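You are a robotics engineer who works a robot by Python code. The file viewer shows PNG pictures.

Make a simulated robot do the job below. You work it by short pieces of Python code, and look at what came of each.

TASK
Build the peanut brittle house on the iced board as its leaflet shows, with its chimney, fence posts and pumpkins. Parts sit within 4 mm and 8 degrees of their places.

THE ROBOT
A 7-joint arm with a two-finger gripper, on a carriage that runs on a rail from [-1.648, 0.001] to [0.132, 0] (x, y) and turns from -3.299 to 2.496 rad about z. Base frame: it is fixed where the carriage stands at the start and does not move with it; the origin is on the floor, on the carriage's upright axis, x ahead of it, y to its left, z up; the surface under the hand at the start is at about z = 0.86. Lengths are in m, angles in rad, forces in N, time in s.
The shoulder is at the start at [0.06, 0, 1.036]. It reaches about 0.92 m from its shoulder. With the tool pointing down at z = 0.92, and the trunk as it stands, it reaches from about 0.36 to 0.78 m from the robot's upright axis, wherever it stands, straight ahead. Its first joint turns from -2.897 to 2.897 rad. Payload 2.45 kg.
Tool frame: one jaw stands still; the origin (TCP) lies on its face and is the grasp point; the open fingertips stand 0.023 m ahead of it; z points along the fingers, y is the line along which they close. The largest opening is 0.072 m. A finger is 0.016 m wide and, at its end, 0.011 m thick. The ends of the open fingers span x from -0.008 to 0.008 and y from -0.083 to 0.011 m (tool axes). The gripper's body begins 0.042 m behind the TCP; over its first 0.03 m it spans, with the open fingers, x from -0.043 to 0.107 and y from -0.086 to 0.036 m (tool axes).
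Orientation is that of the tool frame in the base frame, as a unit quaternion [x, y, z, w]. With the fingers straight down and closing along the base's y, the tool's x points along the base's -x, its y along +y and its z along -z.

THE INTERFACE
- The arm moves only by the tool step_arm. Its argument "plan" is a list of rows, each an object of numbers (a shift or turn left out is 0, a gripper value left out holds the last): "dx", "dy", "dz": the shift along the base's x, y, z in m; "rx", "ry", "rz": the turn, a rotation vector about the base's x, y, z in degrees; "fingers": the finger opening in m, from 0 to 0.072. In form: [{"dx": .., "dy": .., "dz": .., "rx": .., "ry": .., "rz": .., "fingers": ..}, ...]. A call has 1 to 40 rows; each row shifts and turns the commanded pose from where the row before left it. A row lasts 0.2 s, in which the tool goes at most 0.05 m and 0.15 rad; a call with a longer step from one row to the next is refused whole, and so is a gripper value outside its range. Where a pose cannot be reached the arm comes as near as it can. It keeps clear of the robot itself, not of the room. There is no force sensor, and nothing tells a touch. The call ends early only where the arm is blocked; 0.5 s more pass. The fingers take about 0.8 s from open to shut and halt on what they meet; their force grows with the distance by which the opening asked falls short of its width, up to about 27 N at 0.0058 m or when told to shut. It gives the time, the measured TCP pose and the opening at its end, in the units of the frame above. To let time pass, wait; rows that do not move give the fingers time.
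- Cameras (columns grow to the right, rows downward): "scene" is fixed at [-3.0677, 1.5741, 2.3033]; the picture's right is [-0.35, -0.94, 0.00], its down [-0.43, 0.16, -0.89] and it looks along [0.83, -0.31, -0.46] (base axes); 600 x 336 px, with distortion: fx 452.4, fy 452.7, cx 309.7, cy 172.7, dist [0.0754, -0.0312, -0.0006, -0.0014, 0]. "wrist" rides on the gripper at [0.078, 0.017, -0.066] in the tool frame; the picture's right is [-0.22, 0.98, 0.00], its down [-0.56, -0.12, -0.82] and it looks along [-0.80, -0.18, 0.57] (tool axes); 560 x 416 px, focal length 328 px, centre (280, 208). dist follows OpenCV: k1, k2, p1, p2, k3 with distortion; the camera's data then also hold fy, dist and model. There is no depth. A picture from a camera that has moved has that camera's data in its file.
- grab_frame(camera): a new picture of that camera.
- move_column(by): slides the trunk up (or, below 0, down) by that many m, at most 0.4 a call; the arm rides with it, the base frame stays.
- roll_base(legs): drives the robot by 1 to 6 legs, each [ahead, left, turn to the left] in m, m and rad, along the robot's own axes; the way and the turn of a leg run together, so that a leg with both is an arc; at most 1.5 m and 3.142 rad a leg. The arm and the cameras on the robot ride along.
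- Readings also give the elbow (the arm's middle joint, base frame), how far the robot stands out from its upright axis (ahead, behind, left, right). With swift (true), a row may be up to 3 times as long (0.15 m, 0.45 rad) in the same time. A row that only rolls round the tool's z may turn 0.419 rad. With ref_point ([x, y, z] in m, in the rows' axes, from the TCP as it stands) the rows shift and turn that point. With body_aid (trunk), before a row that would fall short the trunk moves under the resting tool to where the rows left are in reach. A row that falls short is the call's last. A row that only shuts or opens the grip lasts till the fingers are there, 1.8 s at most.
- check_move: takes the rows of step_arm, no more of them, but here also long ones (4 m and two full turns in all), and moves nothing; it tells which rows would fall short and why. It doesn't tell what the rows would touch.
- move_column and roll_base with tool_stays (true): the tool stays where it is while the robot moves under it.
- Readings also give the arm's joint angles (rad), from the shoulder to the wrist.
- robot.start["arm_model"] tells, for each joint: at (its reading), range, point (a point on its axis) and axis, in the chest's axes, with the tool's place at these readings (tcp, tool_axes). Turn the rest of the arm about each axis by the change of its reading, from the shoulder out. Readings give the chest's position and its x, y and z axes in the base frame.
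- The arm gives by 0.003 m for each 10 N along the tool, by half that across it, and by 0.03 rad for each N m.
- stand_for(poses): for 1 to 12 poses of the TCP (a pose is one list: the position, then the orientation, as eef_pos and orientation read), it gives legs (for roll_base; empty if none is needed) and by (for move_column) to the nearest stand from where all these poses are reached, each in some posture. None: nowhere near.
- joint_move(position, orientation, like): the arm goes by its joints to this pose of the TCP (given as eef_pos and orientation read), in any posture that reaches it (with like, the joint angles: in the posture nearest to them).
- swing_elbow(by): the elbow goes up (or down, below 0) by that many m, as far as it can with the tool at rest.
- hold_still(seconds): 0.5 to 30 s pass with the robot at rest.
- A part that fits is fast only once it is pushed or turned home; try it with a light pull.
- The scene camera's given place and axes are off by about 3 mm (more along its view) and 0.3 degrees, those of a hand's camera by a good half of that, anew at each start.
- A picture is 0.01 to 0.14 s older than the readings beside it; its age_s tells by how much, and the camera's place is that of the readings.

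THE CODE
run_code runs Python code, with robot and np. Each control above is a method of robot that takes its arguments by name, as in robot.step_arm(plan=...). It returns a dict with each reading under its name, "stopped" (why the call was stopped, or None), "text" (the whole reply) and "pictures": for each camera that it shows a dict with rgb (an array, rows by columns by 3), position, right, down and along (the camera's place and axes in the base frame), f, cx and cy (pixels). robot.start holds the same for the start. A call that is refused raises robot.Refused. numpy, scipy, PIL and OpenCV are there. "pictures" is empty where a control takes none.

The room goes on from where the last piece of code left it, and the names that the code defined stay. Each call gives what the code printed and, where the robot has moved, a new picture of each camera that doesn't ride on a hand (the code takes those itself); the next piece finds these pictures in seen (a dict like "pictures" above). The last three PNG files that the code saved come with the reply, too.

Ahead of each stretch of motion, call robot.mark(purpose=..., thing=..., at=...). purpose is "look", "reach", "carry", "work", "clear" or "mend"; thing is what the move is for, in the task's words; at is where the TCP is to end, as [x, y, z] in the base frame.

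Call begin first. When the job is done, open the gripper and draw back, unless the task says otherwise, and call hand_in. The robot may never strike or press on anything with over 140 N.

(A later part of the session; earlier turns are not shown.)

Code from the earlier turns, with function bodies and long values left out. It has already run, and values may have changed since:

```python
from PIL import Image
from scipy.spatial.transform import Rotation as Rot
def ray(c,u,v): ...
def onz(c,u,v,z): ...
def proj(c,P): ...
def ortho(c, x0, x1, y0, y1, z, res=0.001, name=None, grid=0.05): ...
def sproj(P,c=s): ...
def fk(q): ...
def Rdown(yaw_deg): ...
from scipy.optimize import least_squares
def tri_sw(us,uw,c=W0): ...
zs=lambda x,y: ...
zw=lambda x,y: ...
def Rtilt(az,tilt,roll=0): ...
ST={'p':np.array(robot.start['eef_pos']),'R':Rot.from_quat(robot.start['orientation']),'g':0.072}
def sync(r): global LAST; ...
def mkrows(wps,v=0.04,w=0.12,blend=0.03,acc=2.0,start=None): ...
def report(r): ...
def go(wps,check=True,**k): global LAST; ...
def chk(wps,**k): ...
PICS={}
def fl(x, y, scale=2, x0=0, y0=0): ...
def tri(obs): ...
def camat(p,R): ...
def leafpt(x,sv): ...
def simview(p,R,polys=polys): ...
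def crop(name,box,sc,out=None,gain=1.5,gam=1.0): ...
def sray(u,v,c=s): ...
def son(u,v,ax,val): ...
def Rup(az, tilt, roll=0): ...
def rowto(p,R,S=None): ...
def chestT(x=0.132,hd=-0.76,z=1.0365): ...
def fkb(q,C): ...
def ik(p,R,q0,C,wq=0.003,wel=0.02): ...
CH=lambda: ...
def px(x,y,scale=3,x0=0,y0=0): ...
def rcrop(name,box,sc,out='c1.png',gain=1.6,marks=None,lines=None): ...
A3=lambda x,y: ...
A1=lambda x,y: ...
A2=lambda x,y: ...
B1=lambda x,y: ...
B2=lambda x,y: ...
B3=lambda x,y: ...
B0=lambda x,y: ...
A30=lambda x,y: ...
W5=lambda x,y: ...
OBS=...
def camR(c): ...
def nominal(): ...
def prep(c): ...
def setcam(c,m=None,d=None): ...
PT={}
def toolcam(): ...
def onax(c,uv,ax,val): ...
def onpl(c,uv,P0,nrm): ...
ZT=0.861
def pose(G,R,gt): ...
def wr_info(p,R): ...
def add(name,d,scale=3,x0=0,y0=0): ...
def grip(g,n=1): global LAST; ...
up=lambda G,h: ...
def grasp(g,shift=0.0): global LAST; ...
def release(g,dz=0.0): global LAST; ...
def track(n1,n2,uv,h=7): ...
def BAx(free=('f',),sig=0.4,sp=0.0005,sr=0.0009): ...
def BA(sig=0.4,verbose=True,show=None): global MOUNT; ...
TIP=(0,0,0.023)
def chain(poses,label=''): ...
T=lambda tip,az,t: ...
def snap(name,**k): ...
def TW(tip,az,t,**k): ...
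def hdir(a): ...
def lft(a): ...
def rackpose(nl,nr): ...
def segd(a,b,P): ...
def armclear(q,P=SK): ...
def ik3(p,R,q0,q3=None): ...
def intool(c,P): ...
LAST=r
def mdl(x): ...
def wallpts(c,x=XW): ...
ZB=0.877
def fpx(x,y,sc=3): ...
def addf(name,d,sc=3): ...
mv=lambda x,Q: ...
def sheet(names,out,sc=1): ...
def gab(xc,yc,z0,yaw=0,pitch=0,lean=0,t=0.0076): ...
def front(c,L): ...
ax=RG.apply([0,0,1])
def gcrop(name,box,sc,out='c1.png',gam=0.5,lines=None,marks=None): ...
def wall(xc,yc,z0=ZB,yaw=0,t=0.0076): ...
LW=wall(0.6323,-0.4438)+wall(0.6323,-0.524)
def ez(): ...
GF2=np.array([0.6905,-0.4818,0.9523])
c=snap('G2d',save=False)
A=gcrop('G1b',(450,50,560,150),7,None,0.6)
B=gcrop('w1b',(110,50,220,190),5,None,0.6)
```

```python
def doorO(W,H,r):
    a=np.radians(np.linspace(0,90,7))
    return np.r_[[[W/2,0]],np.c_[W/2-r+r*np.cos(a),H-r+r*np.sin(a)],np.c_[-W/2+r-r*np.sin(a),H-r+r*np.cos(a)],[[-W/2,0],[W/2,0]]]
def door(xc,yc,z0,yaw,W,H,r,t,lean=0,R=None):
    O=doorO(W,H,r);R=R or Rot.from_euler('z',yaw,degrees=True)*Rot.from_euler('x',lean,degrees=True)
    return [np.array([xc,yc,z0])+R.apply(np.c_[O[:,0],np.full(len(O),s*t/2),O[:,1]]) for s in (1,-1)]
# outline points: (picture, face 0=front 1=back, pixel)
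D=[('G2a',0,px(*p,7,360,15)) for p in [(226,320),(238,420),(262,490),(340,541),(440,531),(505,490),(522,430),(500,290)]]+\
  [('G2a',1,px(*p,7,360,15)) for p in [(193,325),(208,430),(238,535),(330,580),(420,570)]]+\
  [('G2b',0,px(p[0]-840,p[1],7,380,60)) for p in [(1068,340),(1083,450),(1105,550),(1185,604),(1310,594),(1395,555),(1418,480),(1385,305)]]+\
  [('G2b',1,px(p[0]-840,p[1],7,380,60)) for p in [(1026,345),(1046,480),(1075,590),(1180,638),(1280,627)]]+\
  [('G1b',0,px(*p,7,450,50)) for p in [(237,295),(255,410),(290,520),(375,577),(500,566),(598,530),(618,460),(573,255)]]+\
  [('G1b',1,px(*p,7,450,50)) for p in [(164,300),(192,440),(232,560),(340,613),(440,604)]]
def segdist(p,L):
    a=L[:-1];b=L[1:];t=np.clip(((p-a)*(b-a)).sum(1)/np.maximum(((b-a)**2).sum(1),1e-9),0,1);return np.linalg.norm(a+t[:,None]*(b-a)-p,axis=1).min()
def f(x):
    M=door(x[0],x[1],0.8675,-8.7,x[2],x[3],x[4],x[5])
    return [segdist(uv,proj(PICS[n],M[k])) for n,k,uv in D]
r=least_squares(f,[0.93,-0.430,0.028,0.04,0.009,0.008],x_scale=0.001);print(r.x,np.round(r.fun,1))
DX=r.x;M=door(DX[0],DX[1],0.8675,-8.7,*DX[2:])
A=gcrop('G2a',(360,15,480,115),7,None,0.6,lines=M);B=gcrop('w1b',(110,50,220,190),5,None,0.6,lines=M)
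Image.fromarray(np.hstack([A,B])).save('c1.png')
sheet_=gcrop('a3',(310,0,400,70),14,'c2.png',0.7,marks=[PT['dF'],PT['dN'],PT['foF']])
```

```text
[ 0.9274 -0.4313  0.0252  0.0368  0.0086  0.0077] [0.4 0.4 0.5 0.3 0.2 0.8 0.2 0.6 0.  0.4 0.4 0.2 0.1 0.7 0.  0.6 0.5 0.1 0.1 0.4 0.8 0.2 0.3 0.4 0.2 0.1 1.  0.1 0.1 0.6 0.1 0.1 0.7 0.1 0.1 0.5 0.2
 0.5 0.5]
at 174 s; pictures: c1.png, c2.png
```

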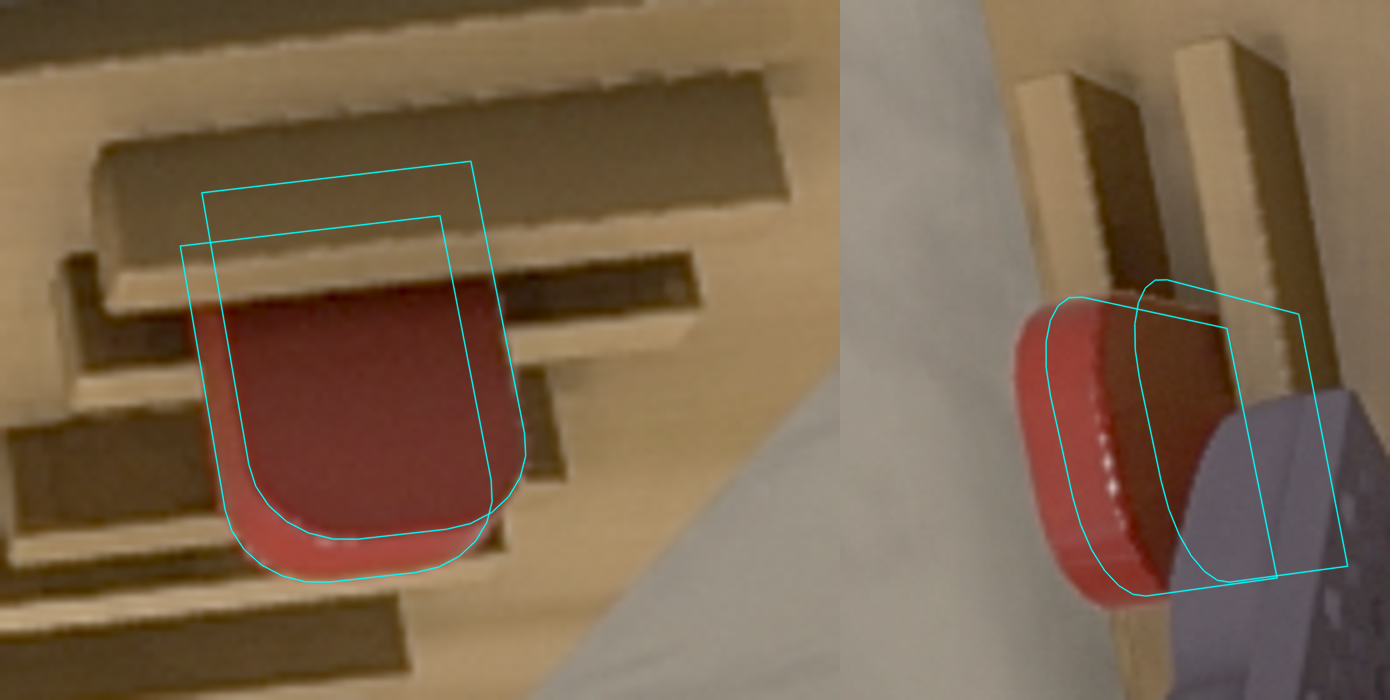

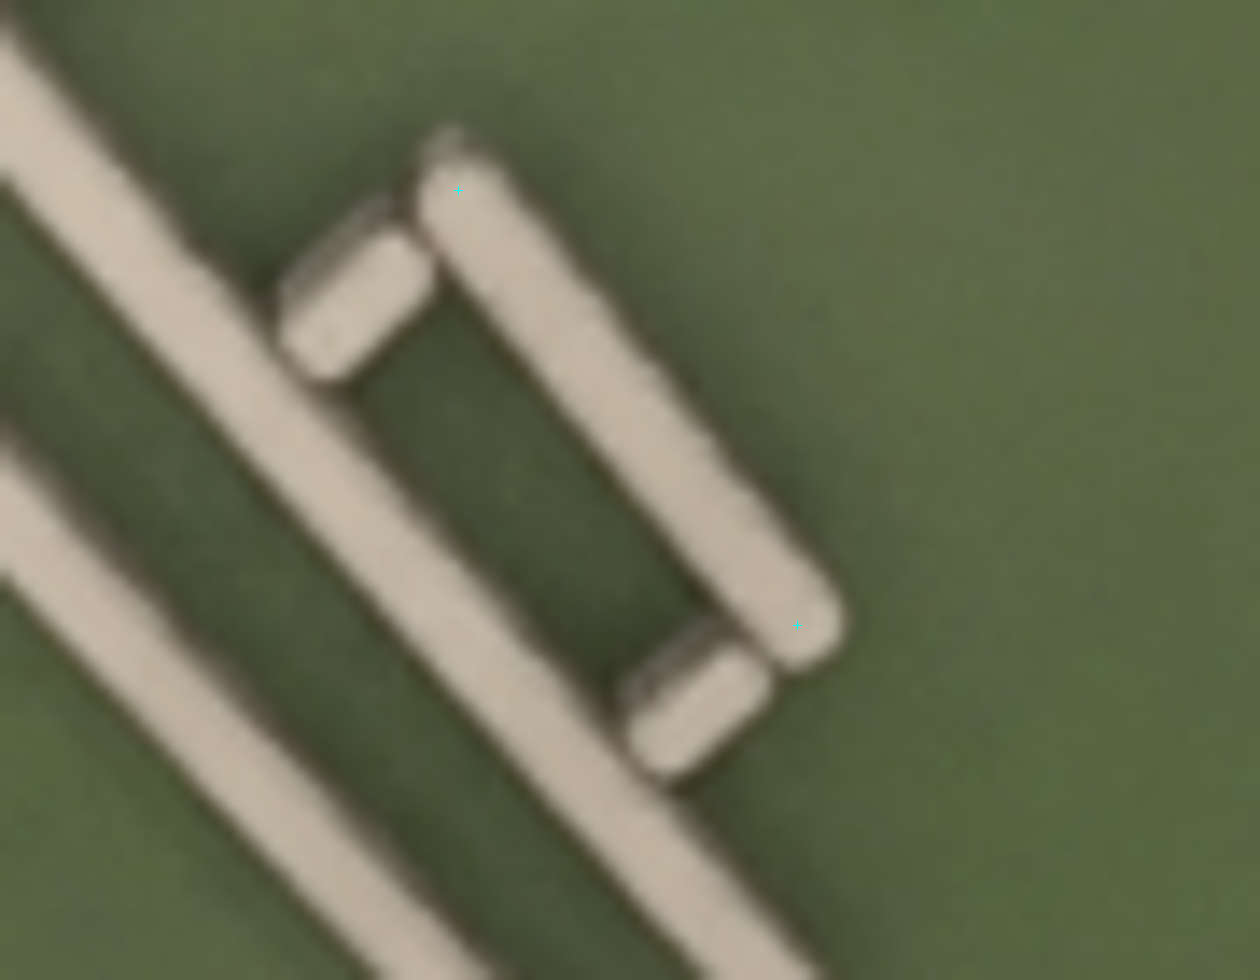

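```python
print(TIP)
azD=-8.7;DC=np.array([0.9274,-0.4305,0.8675])
RD=Rup(azD,45);axD=RD.apply([0,0,1])
tipD=DC+0.005*hdir(azD)-(0.00385+0.0025)*lft(azD)+[0,0,0.0228]
pD=tipD-0.023*axD
preD=pD-0.035*axD+[0,0,0.01]
print(pD,wr_info(pD,RD),wr_info(preD,RD),RD.apply([0,1,0]))
p0=ST['p'].copy()
wps=[dict(p=p0+[0.002,0,0]-0.004*ax,v=0.008,b=0.002),dict(p=p0+[0.003,0,0]-0.05*ax,b=0.015,v=0.03),dict(p=[0.85,-0.425,0.985],R=RD,b=0.03),dict(p=preD,v=0.025)]
r=chk(wps)
```

```text
(0, 0, 0.023)
[ 0.9153 -0.4351  0.9066] wrist [ 0.788 -0.416  1.035] dist 0.7220 wrist [ 0.764 -0.412  1.07 ] dist 0.7000 [-0.1513 -0.9885  0.    ]
23 rows
every row is in reach
at 174 s; pictures: scene
```

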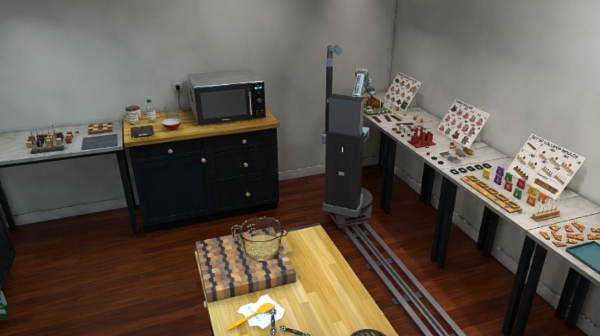

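```python
robot.mark(purpose='clear',thing='second gable',at=wps[1]['p'].tolist())
release(0.021)
robot.mark(purpose='reach',thing='door',at=pD.tolist())
go(wps,w=0.14)
print(armclear(LAST['joint angles'],np.array([0.687,-0.484,0.964])))
DW,DH,DR,DT=0.0252,0.0368,0.0086,0.0077
c=snap('Da',save=False)
M=door(DC[0],DC[1],0.8675,azD,DW,DH,DR,DT)
gcrop('Da',(0,0,560,310),3,'c2.png',0.6)
gcrop('Da',(200,0,360,130),9,'c1.png',0.6,lines=M,marks=[PT[k] for k in ('rl1','rl2','r2a','rl3','r2c')])
```

```text
t 174.1 pos [0.6902, -0.4823, 0.9514] err mm [-0.3 -0.5 -0.9] deg [-0.24 -0.31 -0.26] gap 0.0208 q [-0.152, 0.892, -0.031, 1.257, -0.714, 0.918, 1.021] chest z 1.0363 stopped None
t 178.8 pos [0.8899, -0.4303, 0.9414] err mm [-0.9  1.   0.1] deg [-0.11 -0.05 -0.03] gap 0.0214 q [-0.138, 1.152, 0.141, 0.845, 0.288, 0.534, 2.239] chest z 1.0361 stopped None
forearm axis to point 0.150, elbow [ 0.493 -0.258  1.167] wrist [ 0.764 -0.411  1.069]
at 179 s; pictures: scene, c2.png, c1.png
```

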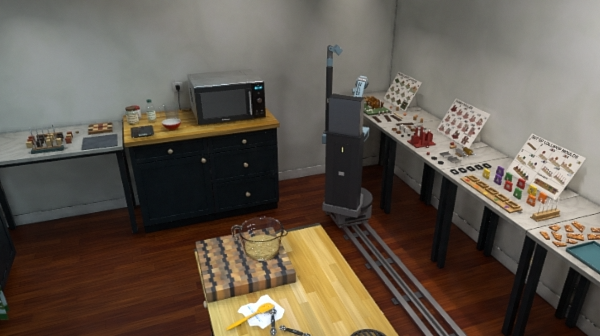

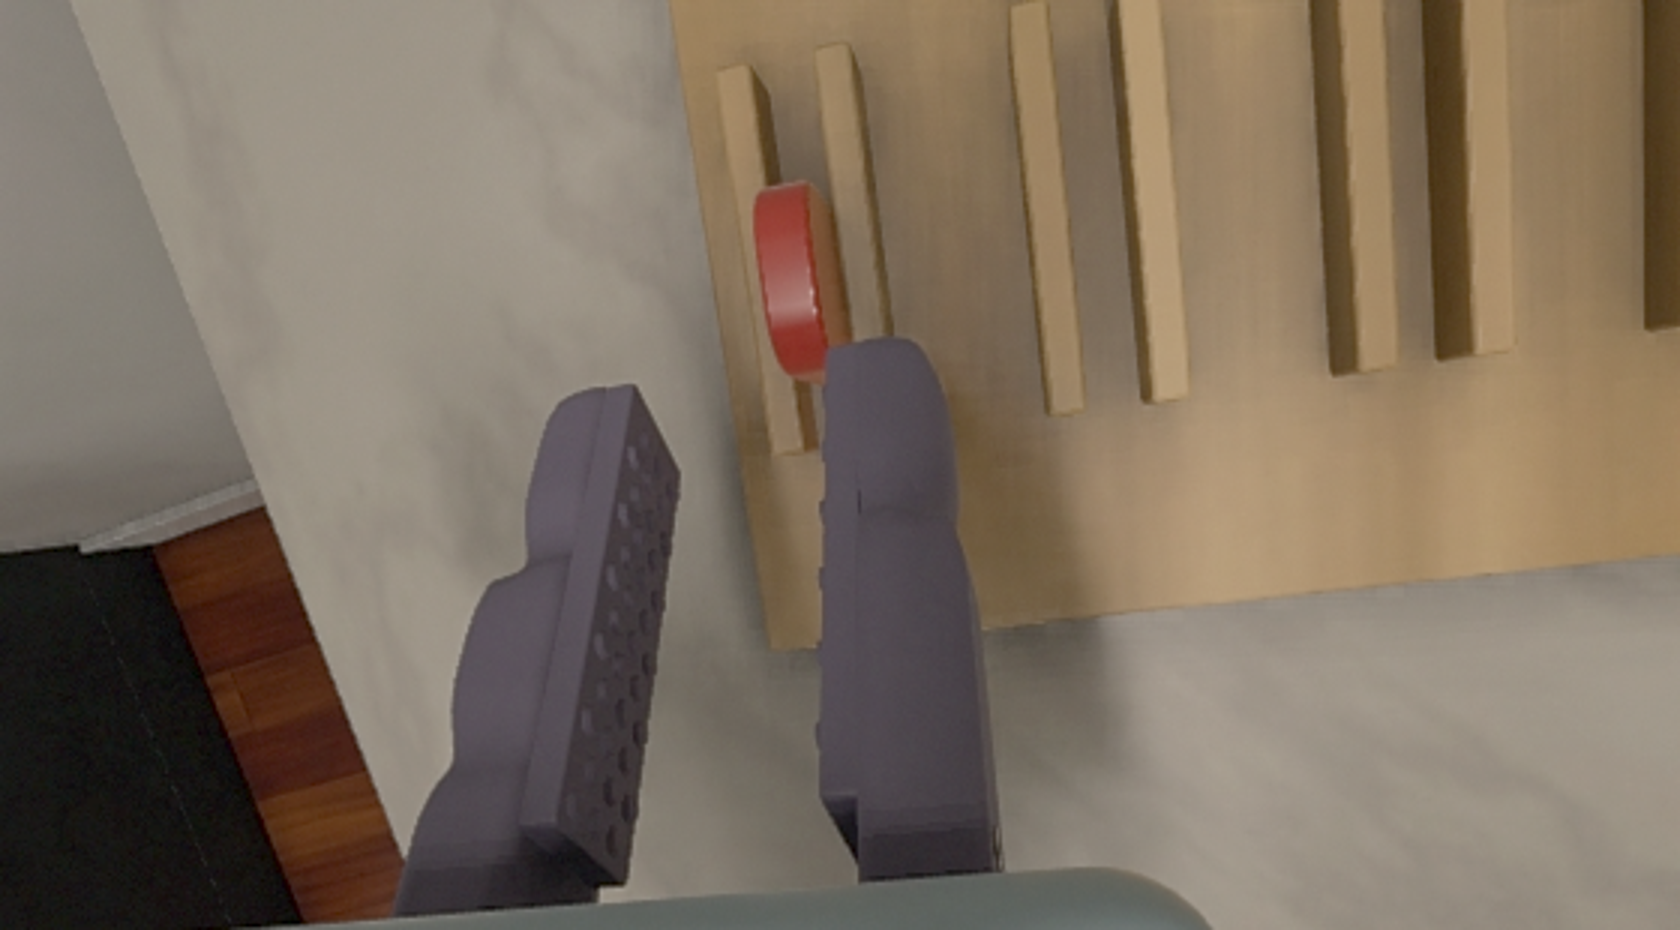

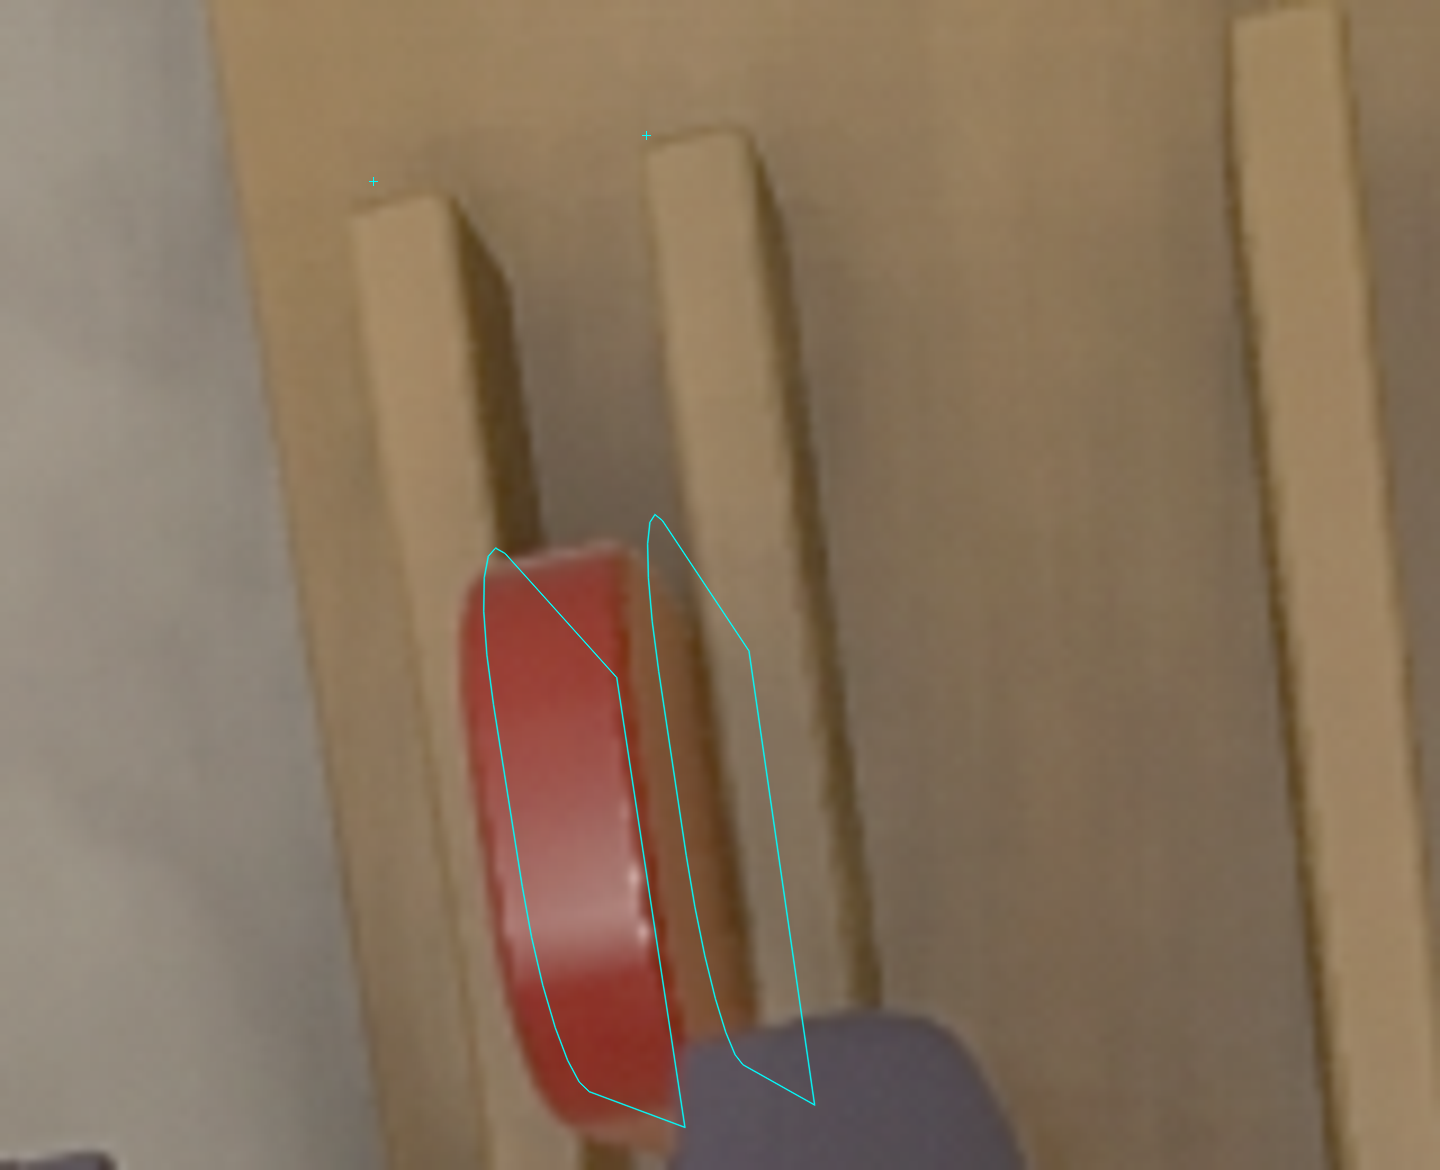

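```python
DC=np.array([0.9262,-0.4291,0.8675])
tipD=DC+0.005*hdir(azD)-(0.00385+0.002)*lft(azD)+[0,0,0.0228]
pD=tipD-0.023*axD
go([dict(p=pD,v=0.018)])
grasp(0.001,0.002)
c=snap('Db',save=False)
M=door(DC[0],DC[1],0.8675,azD,DW,DH,DR,DT)
gcrop('Db',(200,40,360,210),7,'c1.png',0.6,lines=M,marks=[PT[k] for k in ('rl1','rl2','r2a','rl3','r2c')])
```

```text
t 180.0 pos [0.9135, -0.433, 0.9072] err mm [-0.7  0.2  0.6] deg [-0.11 -0.05 -0.03] gap 0.0214 q [-0.178, 1.293, 0.094, 0.634, 0.267, 0.609, 2.264] chest z 1.0361 stopped None
t 180.8 pos [0.9142, -0.4316, 0.9078] err mm [-0.3 -0.4  1.2] deg [0.   0.05 0.01] gap 0.0081 q [-0.18, 1.29, 0.094, 0.639, 0.269, 0.606, 2.265] chest z 1.0361 stopped None
at 181 s; pictures: scene, c1.png
```

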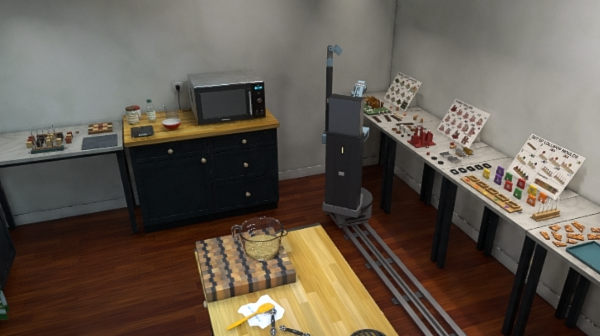

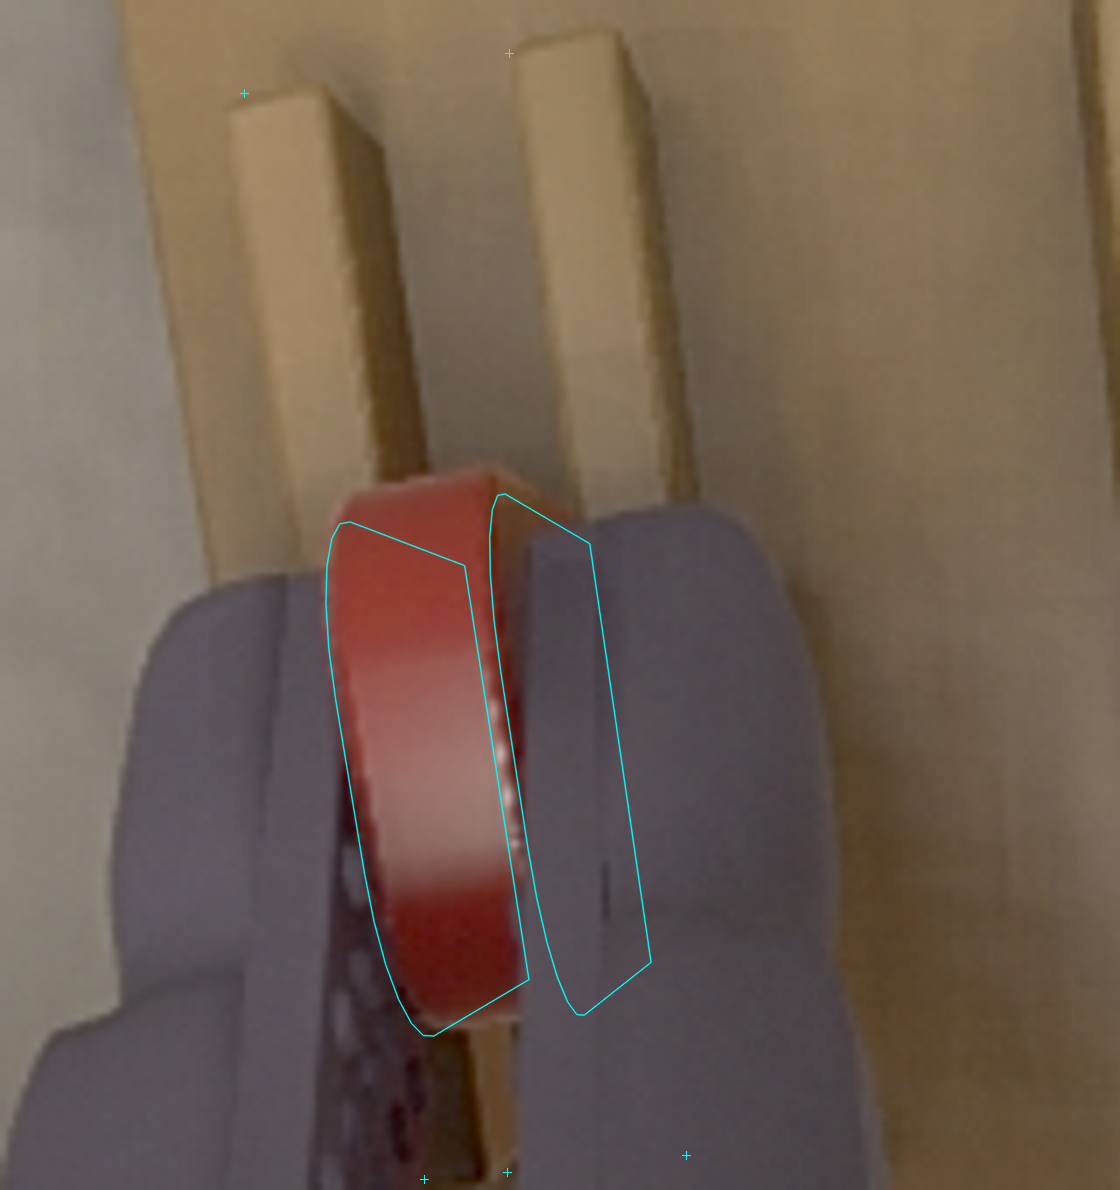

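```python
off=ST['p']-DC
DS=np.array([0.812,-0.362,0.861])
pS=DS+off
robot.mark(purpose='carry',thing='door',at=pS.tolist())
go([dict(p=up(ST['p'],0.03),v=0.015,b=0.01),dict(p=up(pS,0.034),b=0.02),dict(p=up(pS,0.006),v=0.02)],v=0.035)
c=snap('Dc',save=False)
A=gcrop('Db',(200,80,340,210),6,None,0.6);B=gcrop('Dc',(200,80,340,210),6,None,0.6)
Image.fromarray(np.hstack([A,B])).save('c1.png')
gcrop('Dc',(0,0,560,310),3,'c2.png',0.6)
```

```text
t 183.1 pos [0.8005, -0.3632, 0.9063] err mm [0.2 0.9 0.2] deg [-0.04  0.06  0.11] gap 0.0081 q [0.068, 0.962, 0.452, 1.52, 0.414, 0.0, 2.194] chest z 1.036 stopped None
at 183 s; pictures: scene, c1.png, c2.png
```

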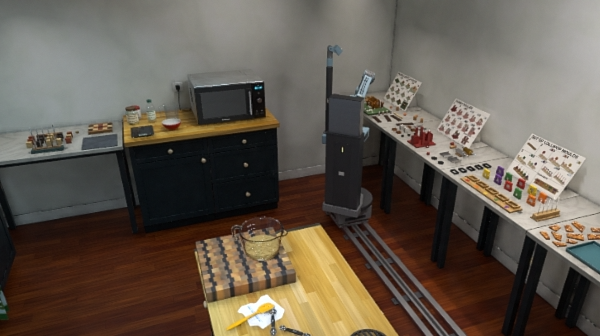

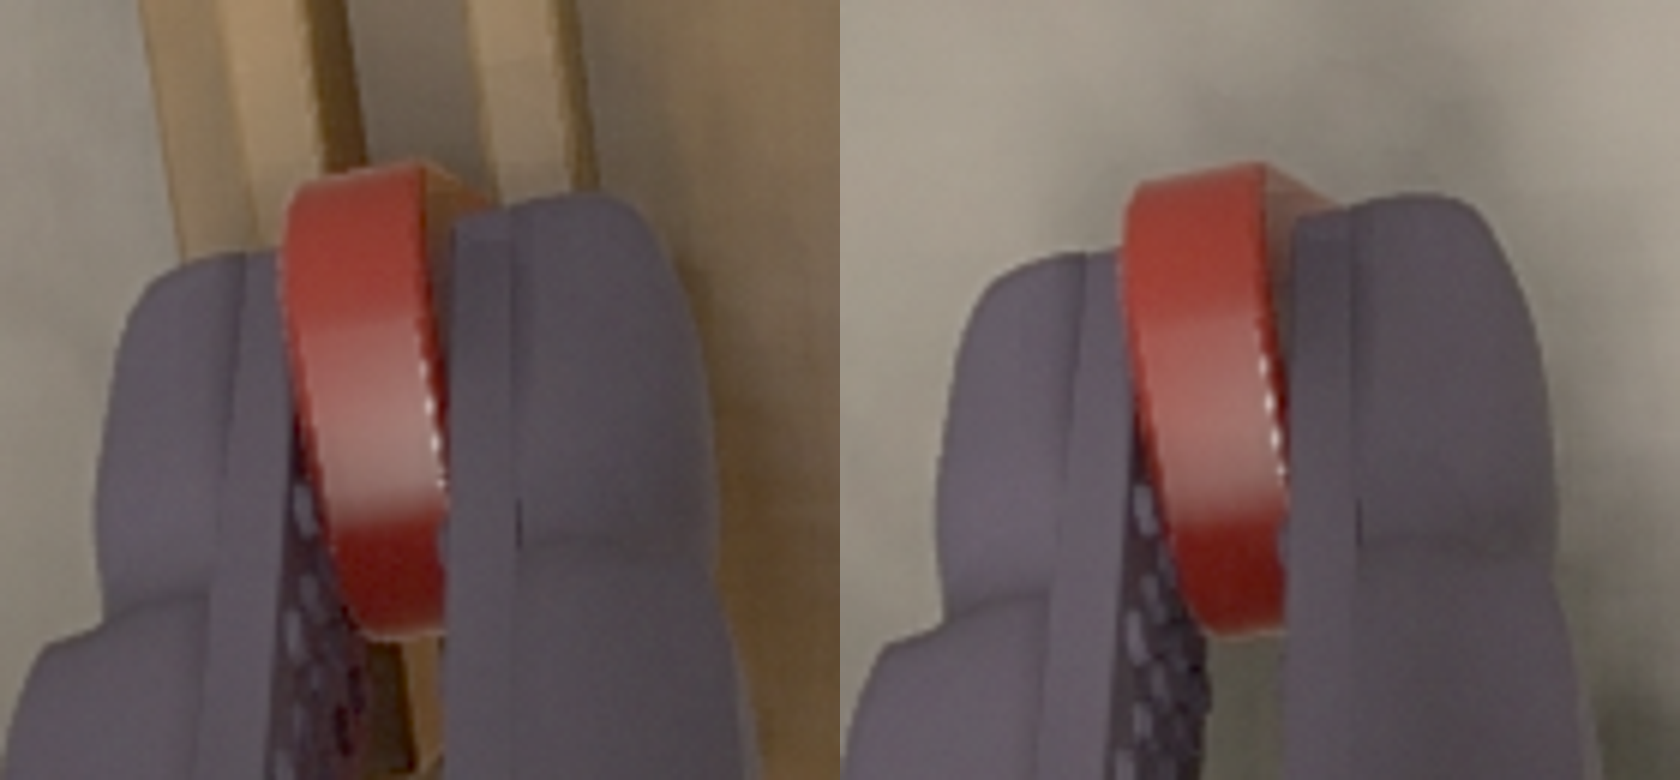

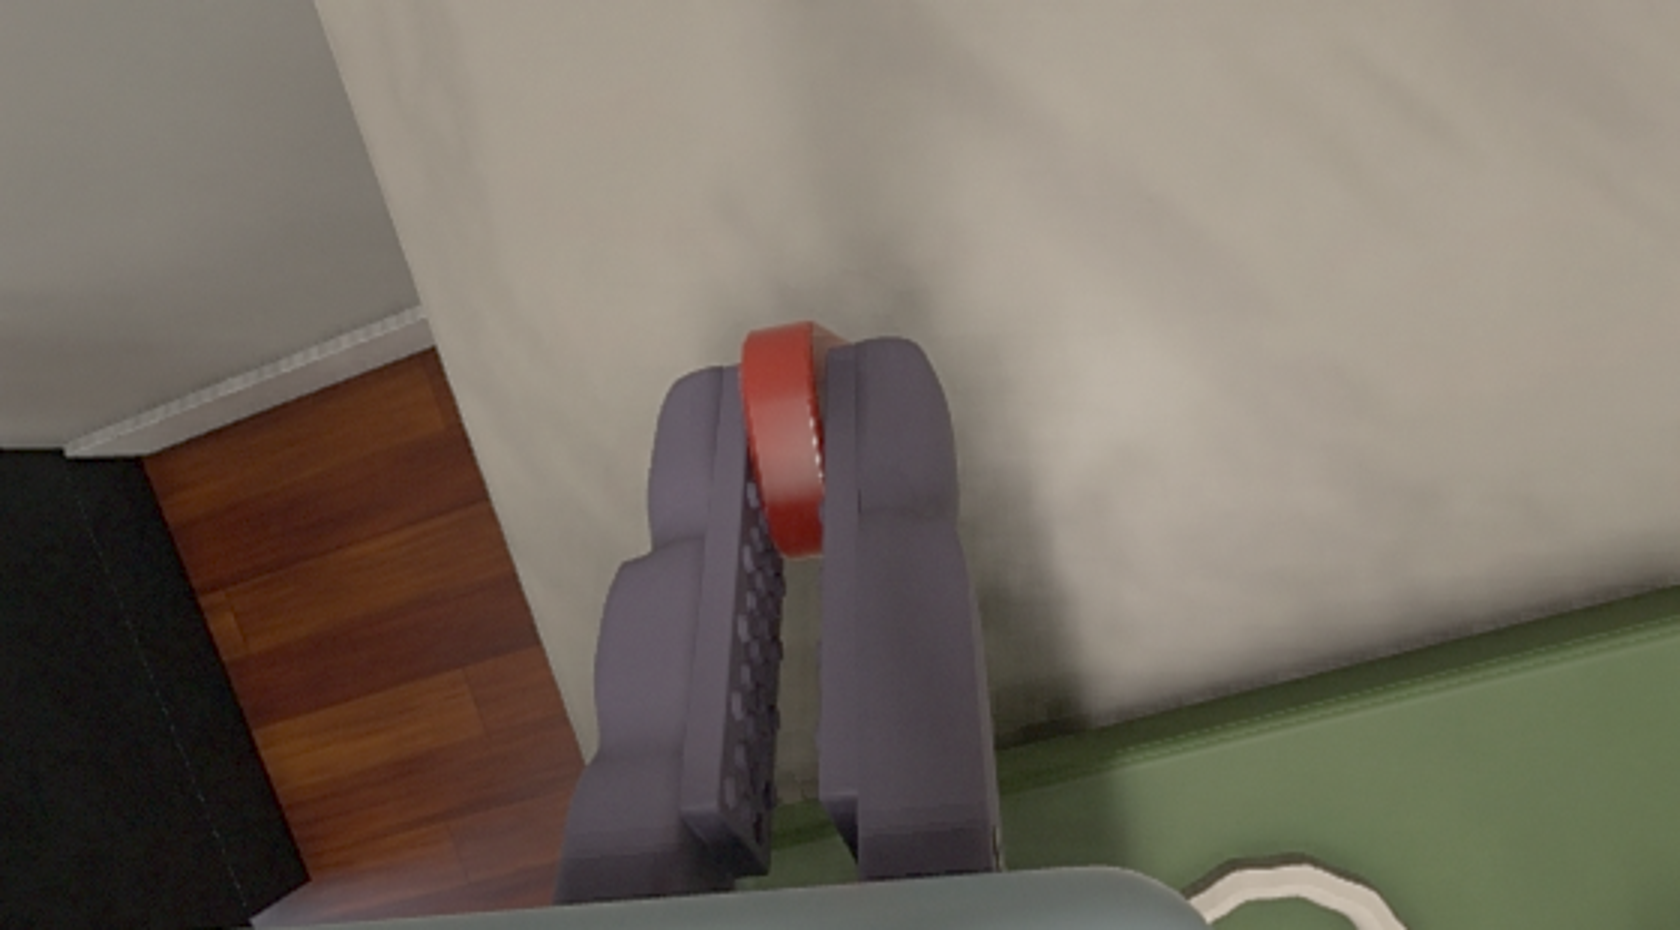

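```python
print(armclear(LAST['joint angles'],np.array([0.687,-0.484,0.964])),armclear(LAST['joint angles'],np.array([0.577,-0.415,0.93])))
go([dict(p=up(pS,-0.0003),v=0.006)])
robot.mark(purpose='clear',thing='door',at=up(pS,0.04).tolist())
release(0.021)
c=snap('Dd',save=False)
gcrop('Dd',(200,80,340,210),8,'c1.png',0.6)
print(armclear(LAST['joint angles'],np.array([0.687,-0.484,0.964])))
azE=azD-90;RE=Rtilt(azE,20);axE=RE.apply([0,0,1])
tipE=DS+(DW/2+0.002)*hdir(azD)+0.0005*lft(azD)+[0,0,0.0145]
pE=tipE-0.023*axE;preE=pE-0.04*axE
p0=ST['p'].copy()
wps=[dict(p=p0-0.002*lft(azD)+[0,0,0.002],v=0.008,b=0.001),dict(p=p0-0.003*lft(azD)+[0,0,0.03],b=0.01,v=0.025),dict(p=preE,R=RE,g=0.038)]
print(pE,preE,wr_info(pE,RE));r=chk(wps,w=0.14)
```

```text
forearm axis to point 0.157, elbow [ 0.427 -0.286  1.24 ] wrist [ 0.673 -0.344  1.034] forearm axis to point 0.158, elbow [ 0.427 -0.286  1.24 ] wrist [ 0.673 -0.344  1.034]
t 183.9 pos [0.8002, -0.3624, 0.8987] err mm [-0.1  1.7 -1.1] deg [0.07 0.09 0.16] gap 0.0081 q [0.073, 0.974, 0.461, 1.52, 0.414, -0.012, 2.19] chest z 1.036 stopped None
t 184.5 pos [0.8002, -0.3624, 0.8988] err mm [-0.1  1.7 -1. ] deg [-0.05 -0.05  0.11] gap 0.0206 q [0.073, 0.974, 0.461, 1.52, 0.414, -0.012, 2.19] chest z 1.036 stopped None
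forearm axis to point 0.155, elbow [ 0.428 -0.289  1.236] wrist [ 0.673 -0.344  1.028]
[ 0.8277 -0.3559  0.8971] [ 0.8298 -0.3424  0.9347] wrist [ 0.837 -0.295  1.068] dist 0.7111
17 rows
every row is in reach
at 185 s; pictures: scene, c1.png
```

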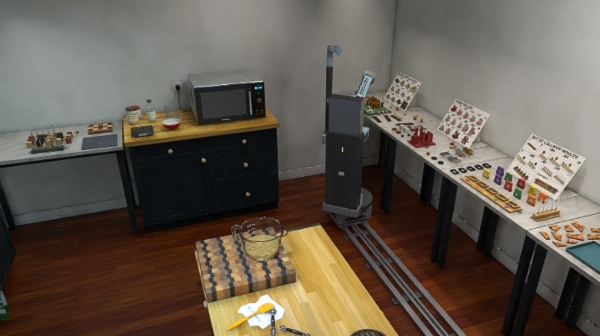

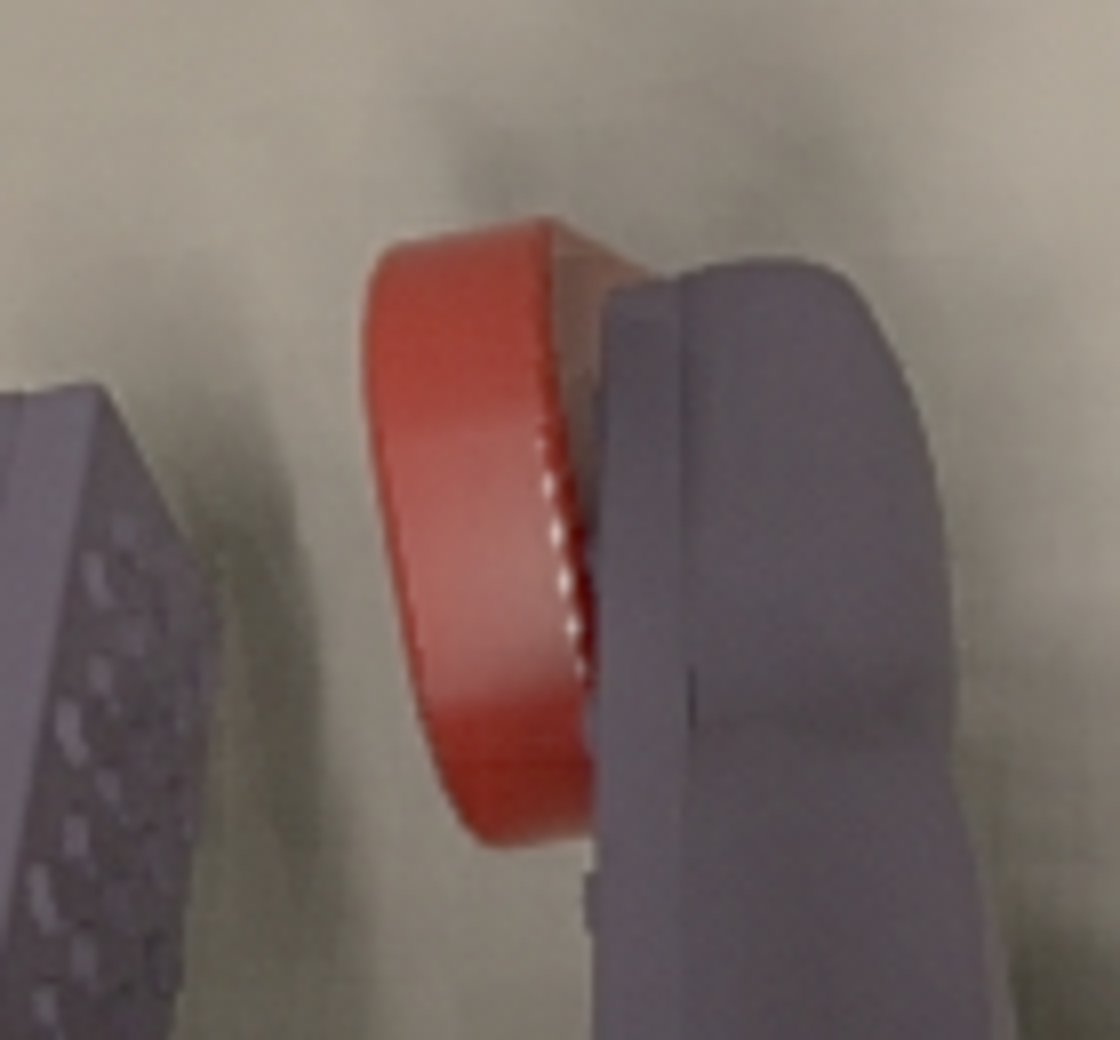

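```python
def handboxes(g):
    return {'fixtip':([-0.008,0,0.0],[0.008,0.0125,0.023]),'fix':([-0.009,0,-0.042],[0.009,0.018,0.0]),
            'movtip':([-0.008,-g-0.0125,0.0],[0.008,-g,0.023]),'mov':([-0.009,-g-0.02,-0.042],[0.009,-g,0.0]),
            'body':([-0.043,-0.086,-0.11],[0.107,0.036,-0.042]),'wrist':([-0.05,-0.05,-0.23],[0.05,0.05,-0.11])}
def dens(L,step=0.002):
    out=[]
    for l in L:
        l=np.array(l)
        for i in range(len(l)-1): out.append(np.linspace(l[i],l[i+1],max(2,int(np.linalg.norm(l[i+1]-l[i])/step)+1)))
    return np.concatenate(out)
def cyl(x,y,z0,z1,r,n=12):
    a=np.linspace(0,2*np.pi,n,endpoint=False)
    return np.array([[x+r*np.cos(t),y+r*np.sin(t),z] for t in a for z in np.linspace(z0,z1,max(2,int((z1-z0)/0.004)+1))])
def hdist(p,R,g,P):
    Q=R.inv().apply(P-p);best={}
    for k,(lo,hi) in handboxes(g).items():
        d=np.maximum(np.maximum(np.array(lo)-Q,Q-np.array(hi)),0);ins=np.minimum(Q-lo,np.array(hi)-Q).min(1)
        dd=np.where(ins>0,-ins,np.linalg.norm(d,axis=1));best[k]=dd.min()
    k=min(best,key=best.get);return best[k],k
def lowest(p,R,g):
    return min((p+R.apply([[(lo,hi)[i][0],(lo,hi)[j][1],(lo,hi)[k][2]] for i in (0,1) for j in (0,1) for k in (0,1)]))[:,2].min() for lo,hi in handboxes(g).values())
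def trace(wps,**k):
    rows,end=mkrows(wps,**k);S=k.get('start') or ST;p=np.array(S['p']);R=S['R'];g=S['g'];T=[(p,R,g)]
    for r in rows:
        d=np.array([r['dx'],r['dy'],r['dz']]);rv=np.array([r['rx'],r['ry'],r['rz']]);g=r.get('fingers',g)
        for s in (1/3,2/3,1): T.append((p+s*d,Rot.from_rotvec(rv*s,degrees=True)*R,g))
        p,R,_=T[-1]
    return T
def clear(wps,obs=None,lim=0.02,**k):
    T=trace(wps,**k);out=[]
    for n,P in (obs or OBST).items():
        D=[hdist(p,R,g,P) for p,R,g in T];i=int(np.argmin([d[0] for d in D]))
        if D[i][0]<lim: out.append('%s %.1f mm (%s, row %.1f/%d)'%(n,D[i][0]*1000,D[i][1],i/3,len(T)//3))
    print('clearance:','; '.join(out),'| lowest z %.4f'%min(lowest(*t) for t in T))
OBST=dict(walls=dens(LW),gables=dens(gab(0.5767,-0.4845,ZB)+gab(0.6863,-0.4845,ZB)),skewer=cyl(0.5265,-0.484,ZB,0.975,0.002,4),
  sockets=np.concatenate([cyl(x,-0.354,ZB,0.886,0.0115) for x in (0.7372,0.6822,0.582,0.5267)]),
  posts=np.concatenate([cyl(0.438,y,ZT,0.898,0.006) for y in (-0.551,-0.511,-0.470,-0.428)]),
  board=dens([[(0.457,-0.329,ZB),(0.7605,-0.329,ZB),(0.7605,-0.566,ZB),(0.457,-0.566,ZB),(0.457,-0.329,ZB)]],0.004),
  leaflet=dens([[(x,-0.702,0.861),(x,-0.844,1.13)] for x in np.linspace(0.435,0.857,22)],0.01),
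  door=dens(door(DS[0],DS[1],ZT,azD,DW,DH,DR,DT)))
clear(wps,w=0.14)
T=trace(wps,w=0.14);print(np.round([hdist(*t,OBST['door'])[0]*1000 for t in T[::3]],1))
```

```text
clearance: sockets 13.1 mm (body, row 0.0/17); door -0.0 mm (fixtip, row 0.0/17) | lowest z 0.8778
[-0.   2.2  8.   8.6  9.2  9.7 10.1 10.6 10.9 11.2 11.7 12.6 13.7 14.9 16.4 18.2 19.5 20. ]
at 185 s; pictures: none, as the robot has not moved
```

```python
robot.mark(purpose='reach',thing='door',at=pE.tolist())
go(wps,w=0.14)
print(armclear(LAST['joint angles'],np.array([0.687,-0.484,0.964])))
c=snap('De',save=False)
M=door(DS[0],DS[1],ZT,azD,DW,DH,DR,DT)
gcrop('De',(0,0,560,310),3,'c2.png',0.6)
gcrop('De',(180,0,340,130),9,'c1.png',0.6,lines=M)
```

```text
t 188.4 pos [0.83, -0.3415, 0.9356] err mm [0.2 0.9 0.9] deg [ 0.39 -0.1  -0.1 ] gap 0.0378 q [-0.429, 1.155, -0.08, 0.719, -0.695, 1.436, 1.052] chest z 1.0362 stopped None
forearm axis to point 0.290, elbow [ 0.539 -0.165  1.165] wrist [ 0.838 -0.281  1.106]
at 188 s; pictures: scene, c2.png, c1.png
```

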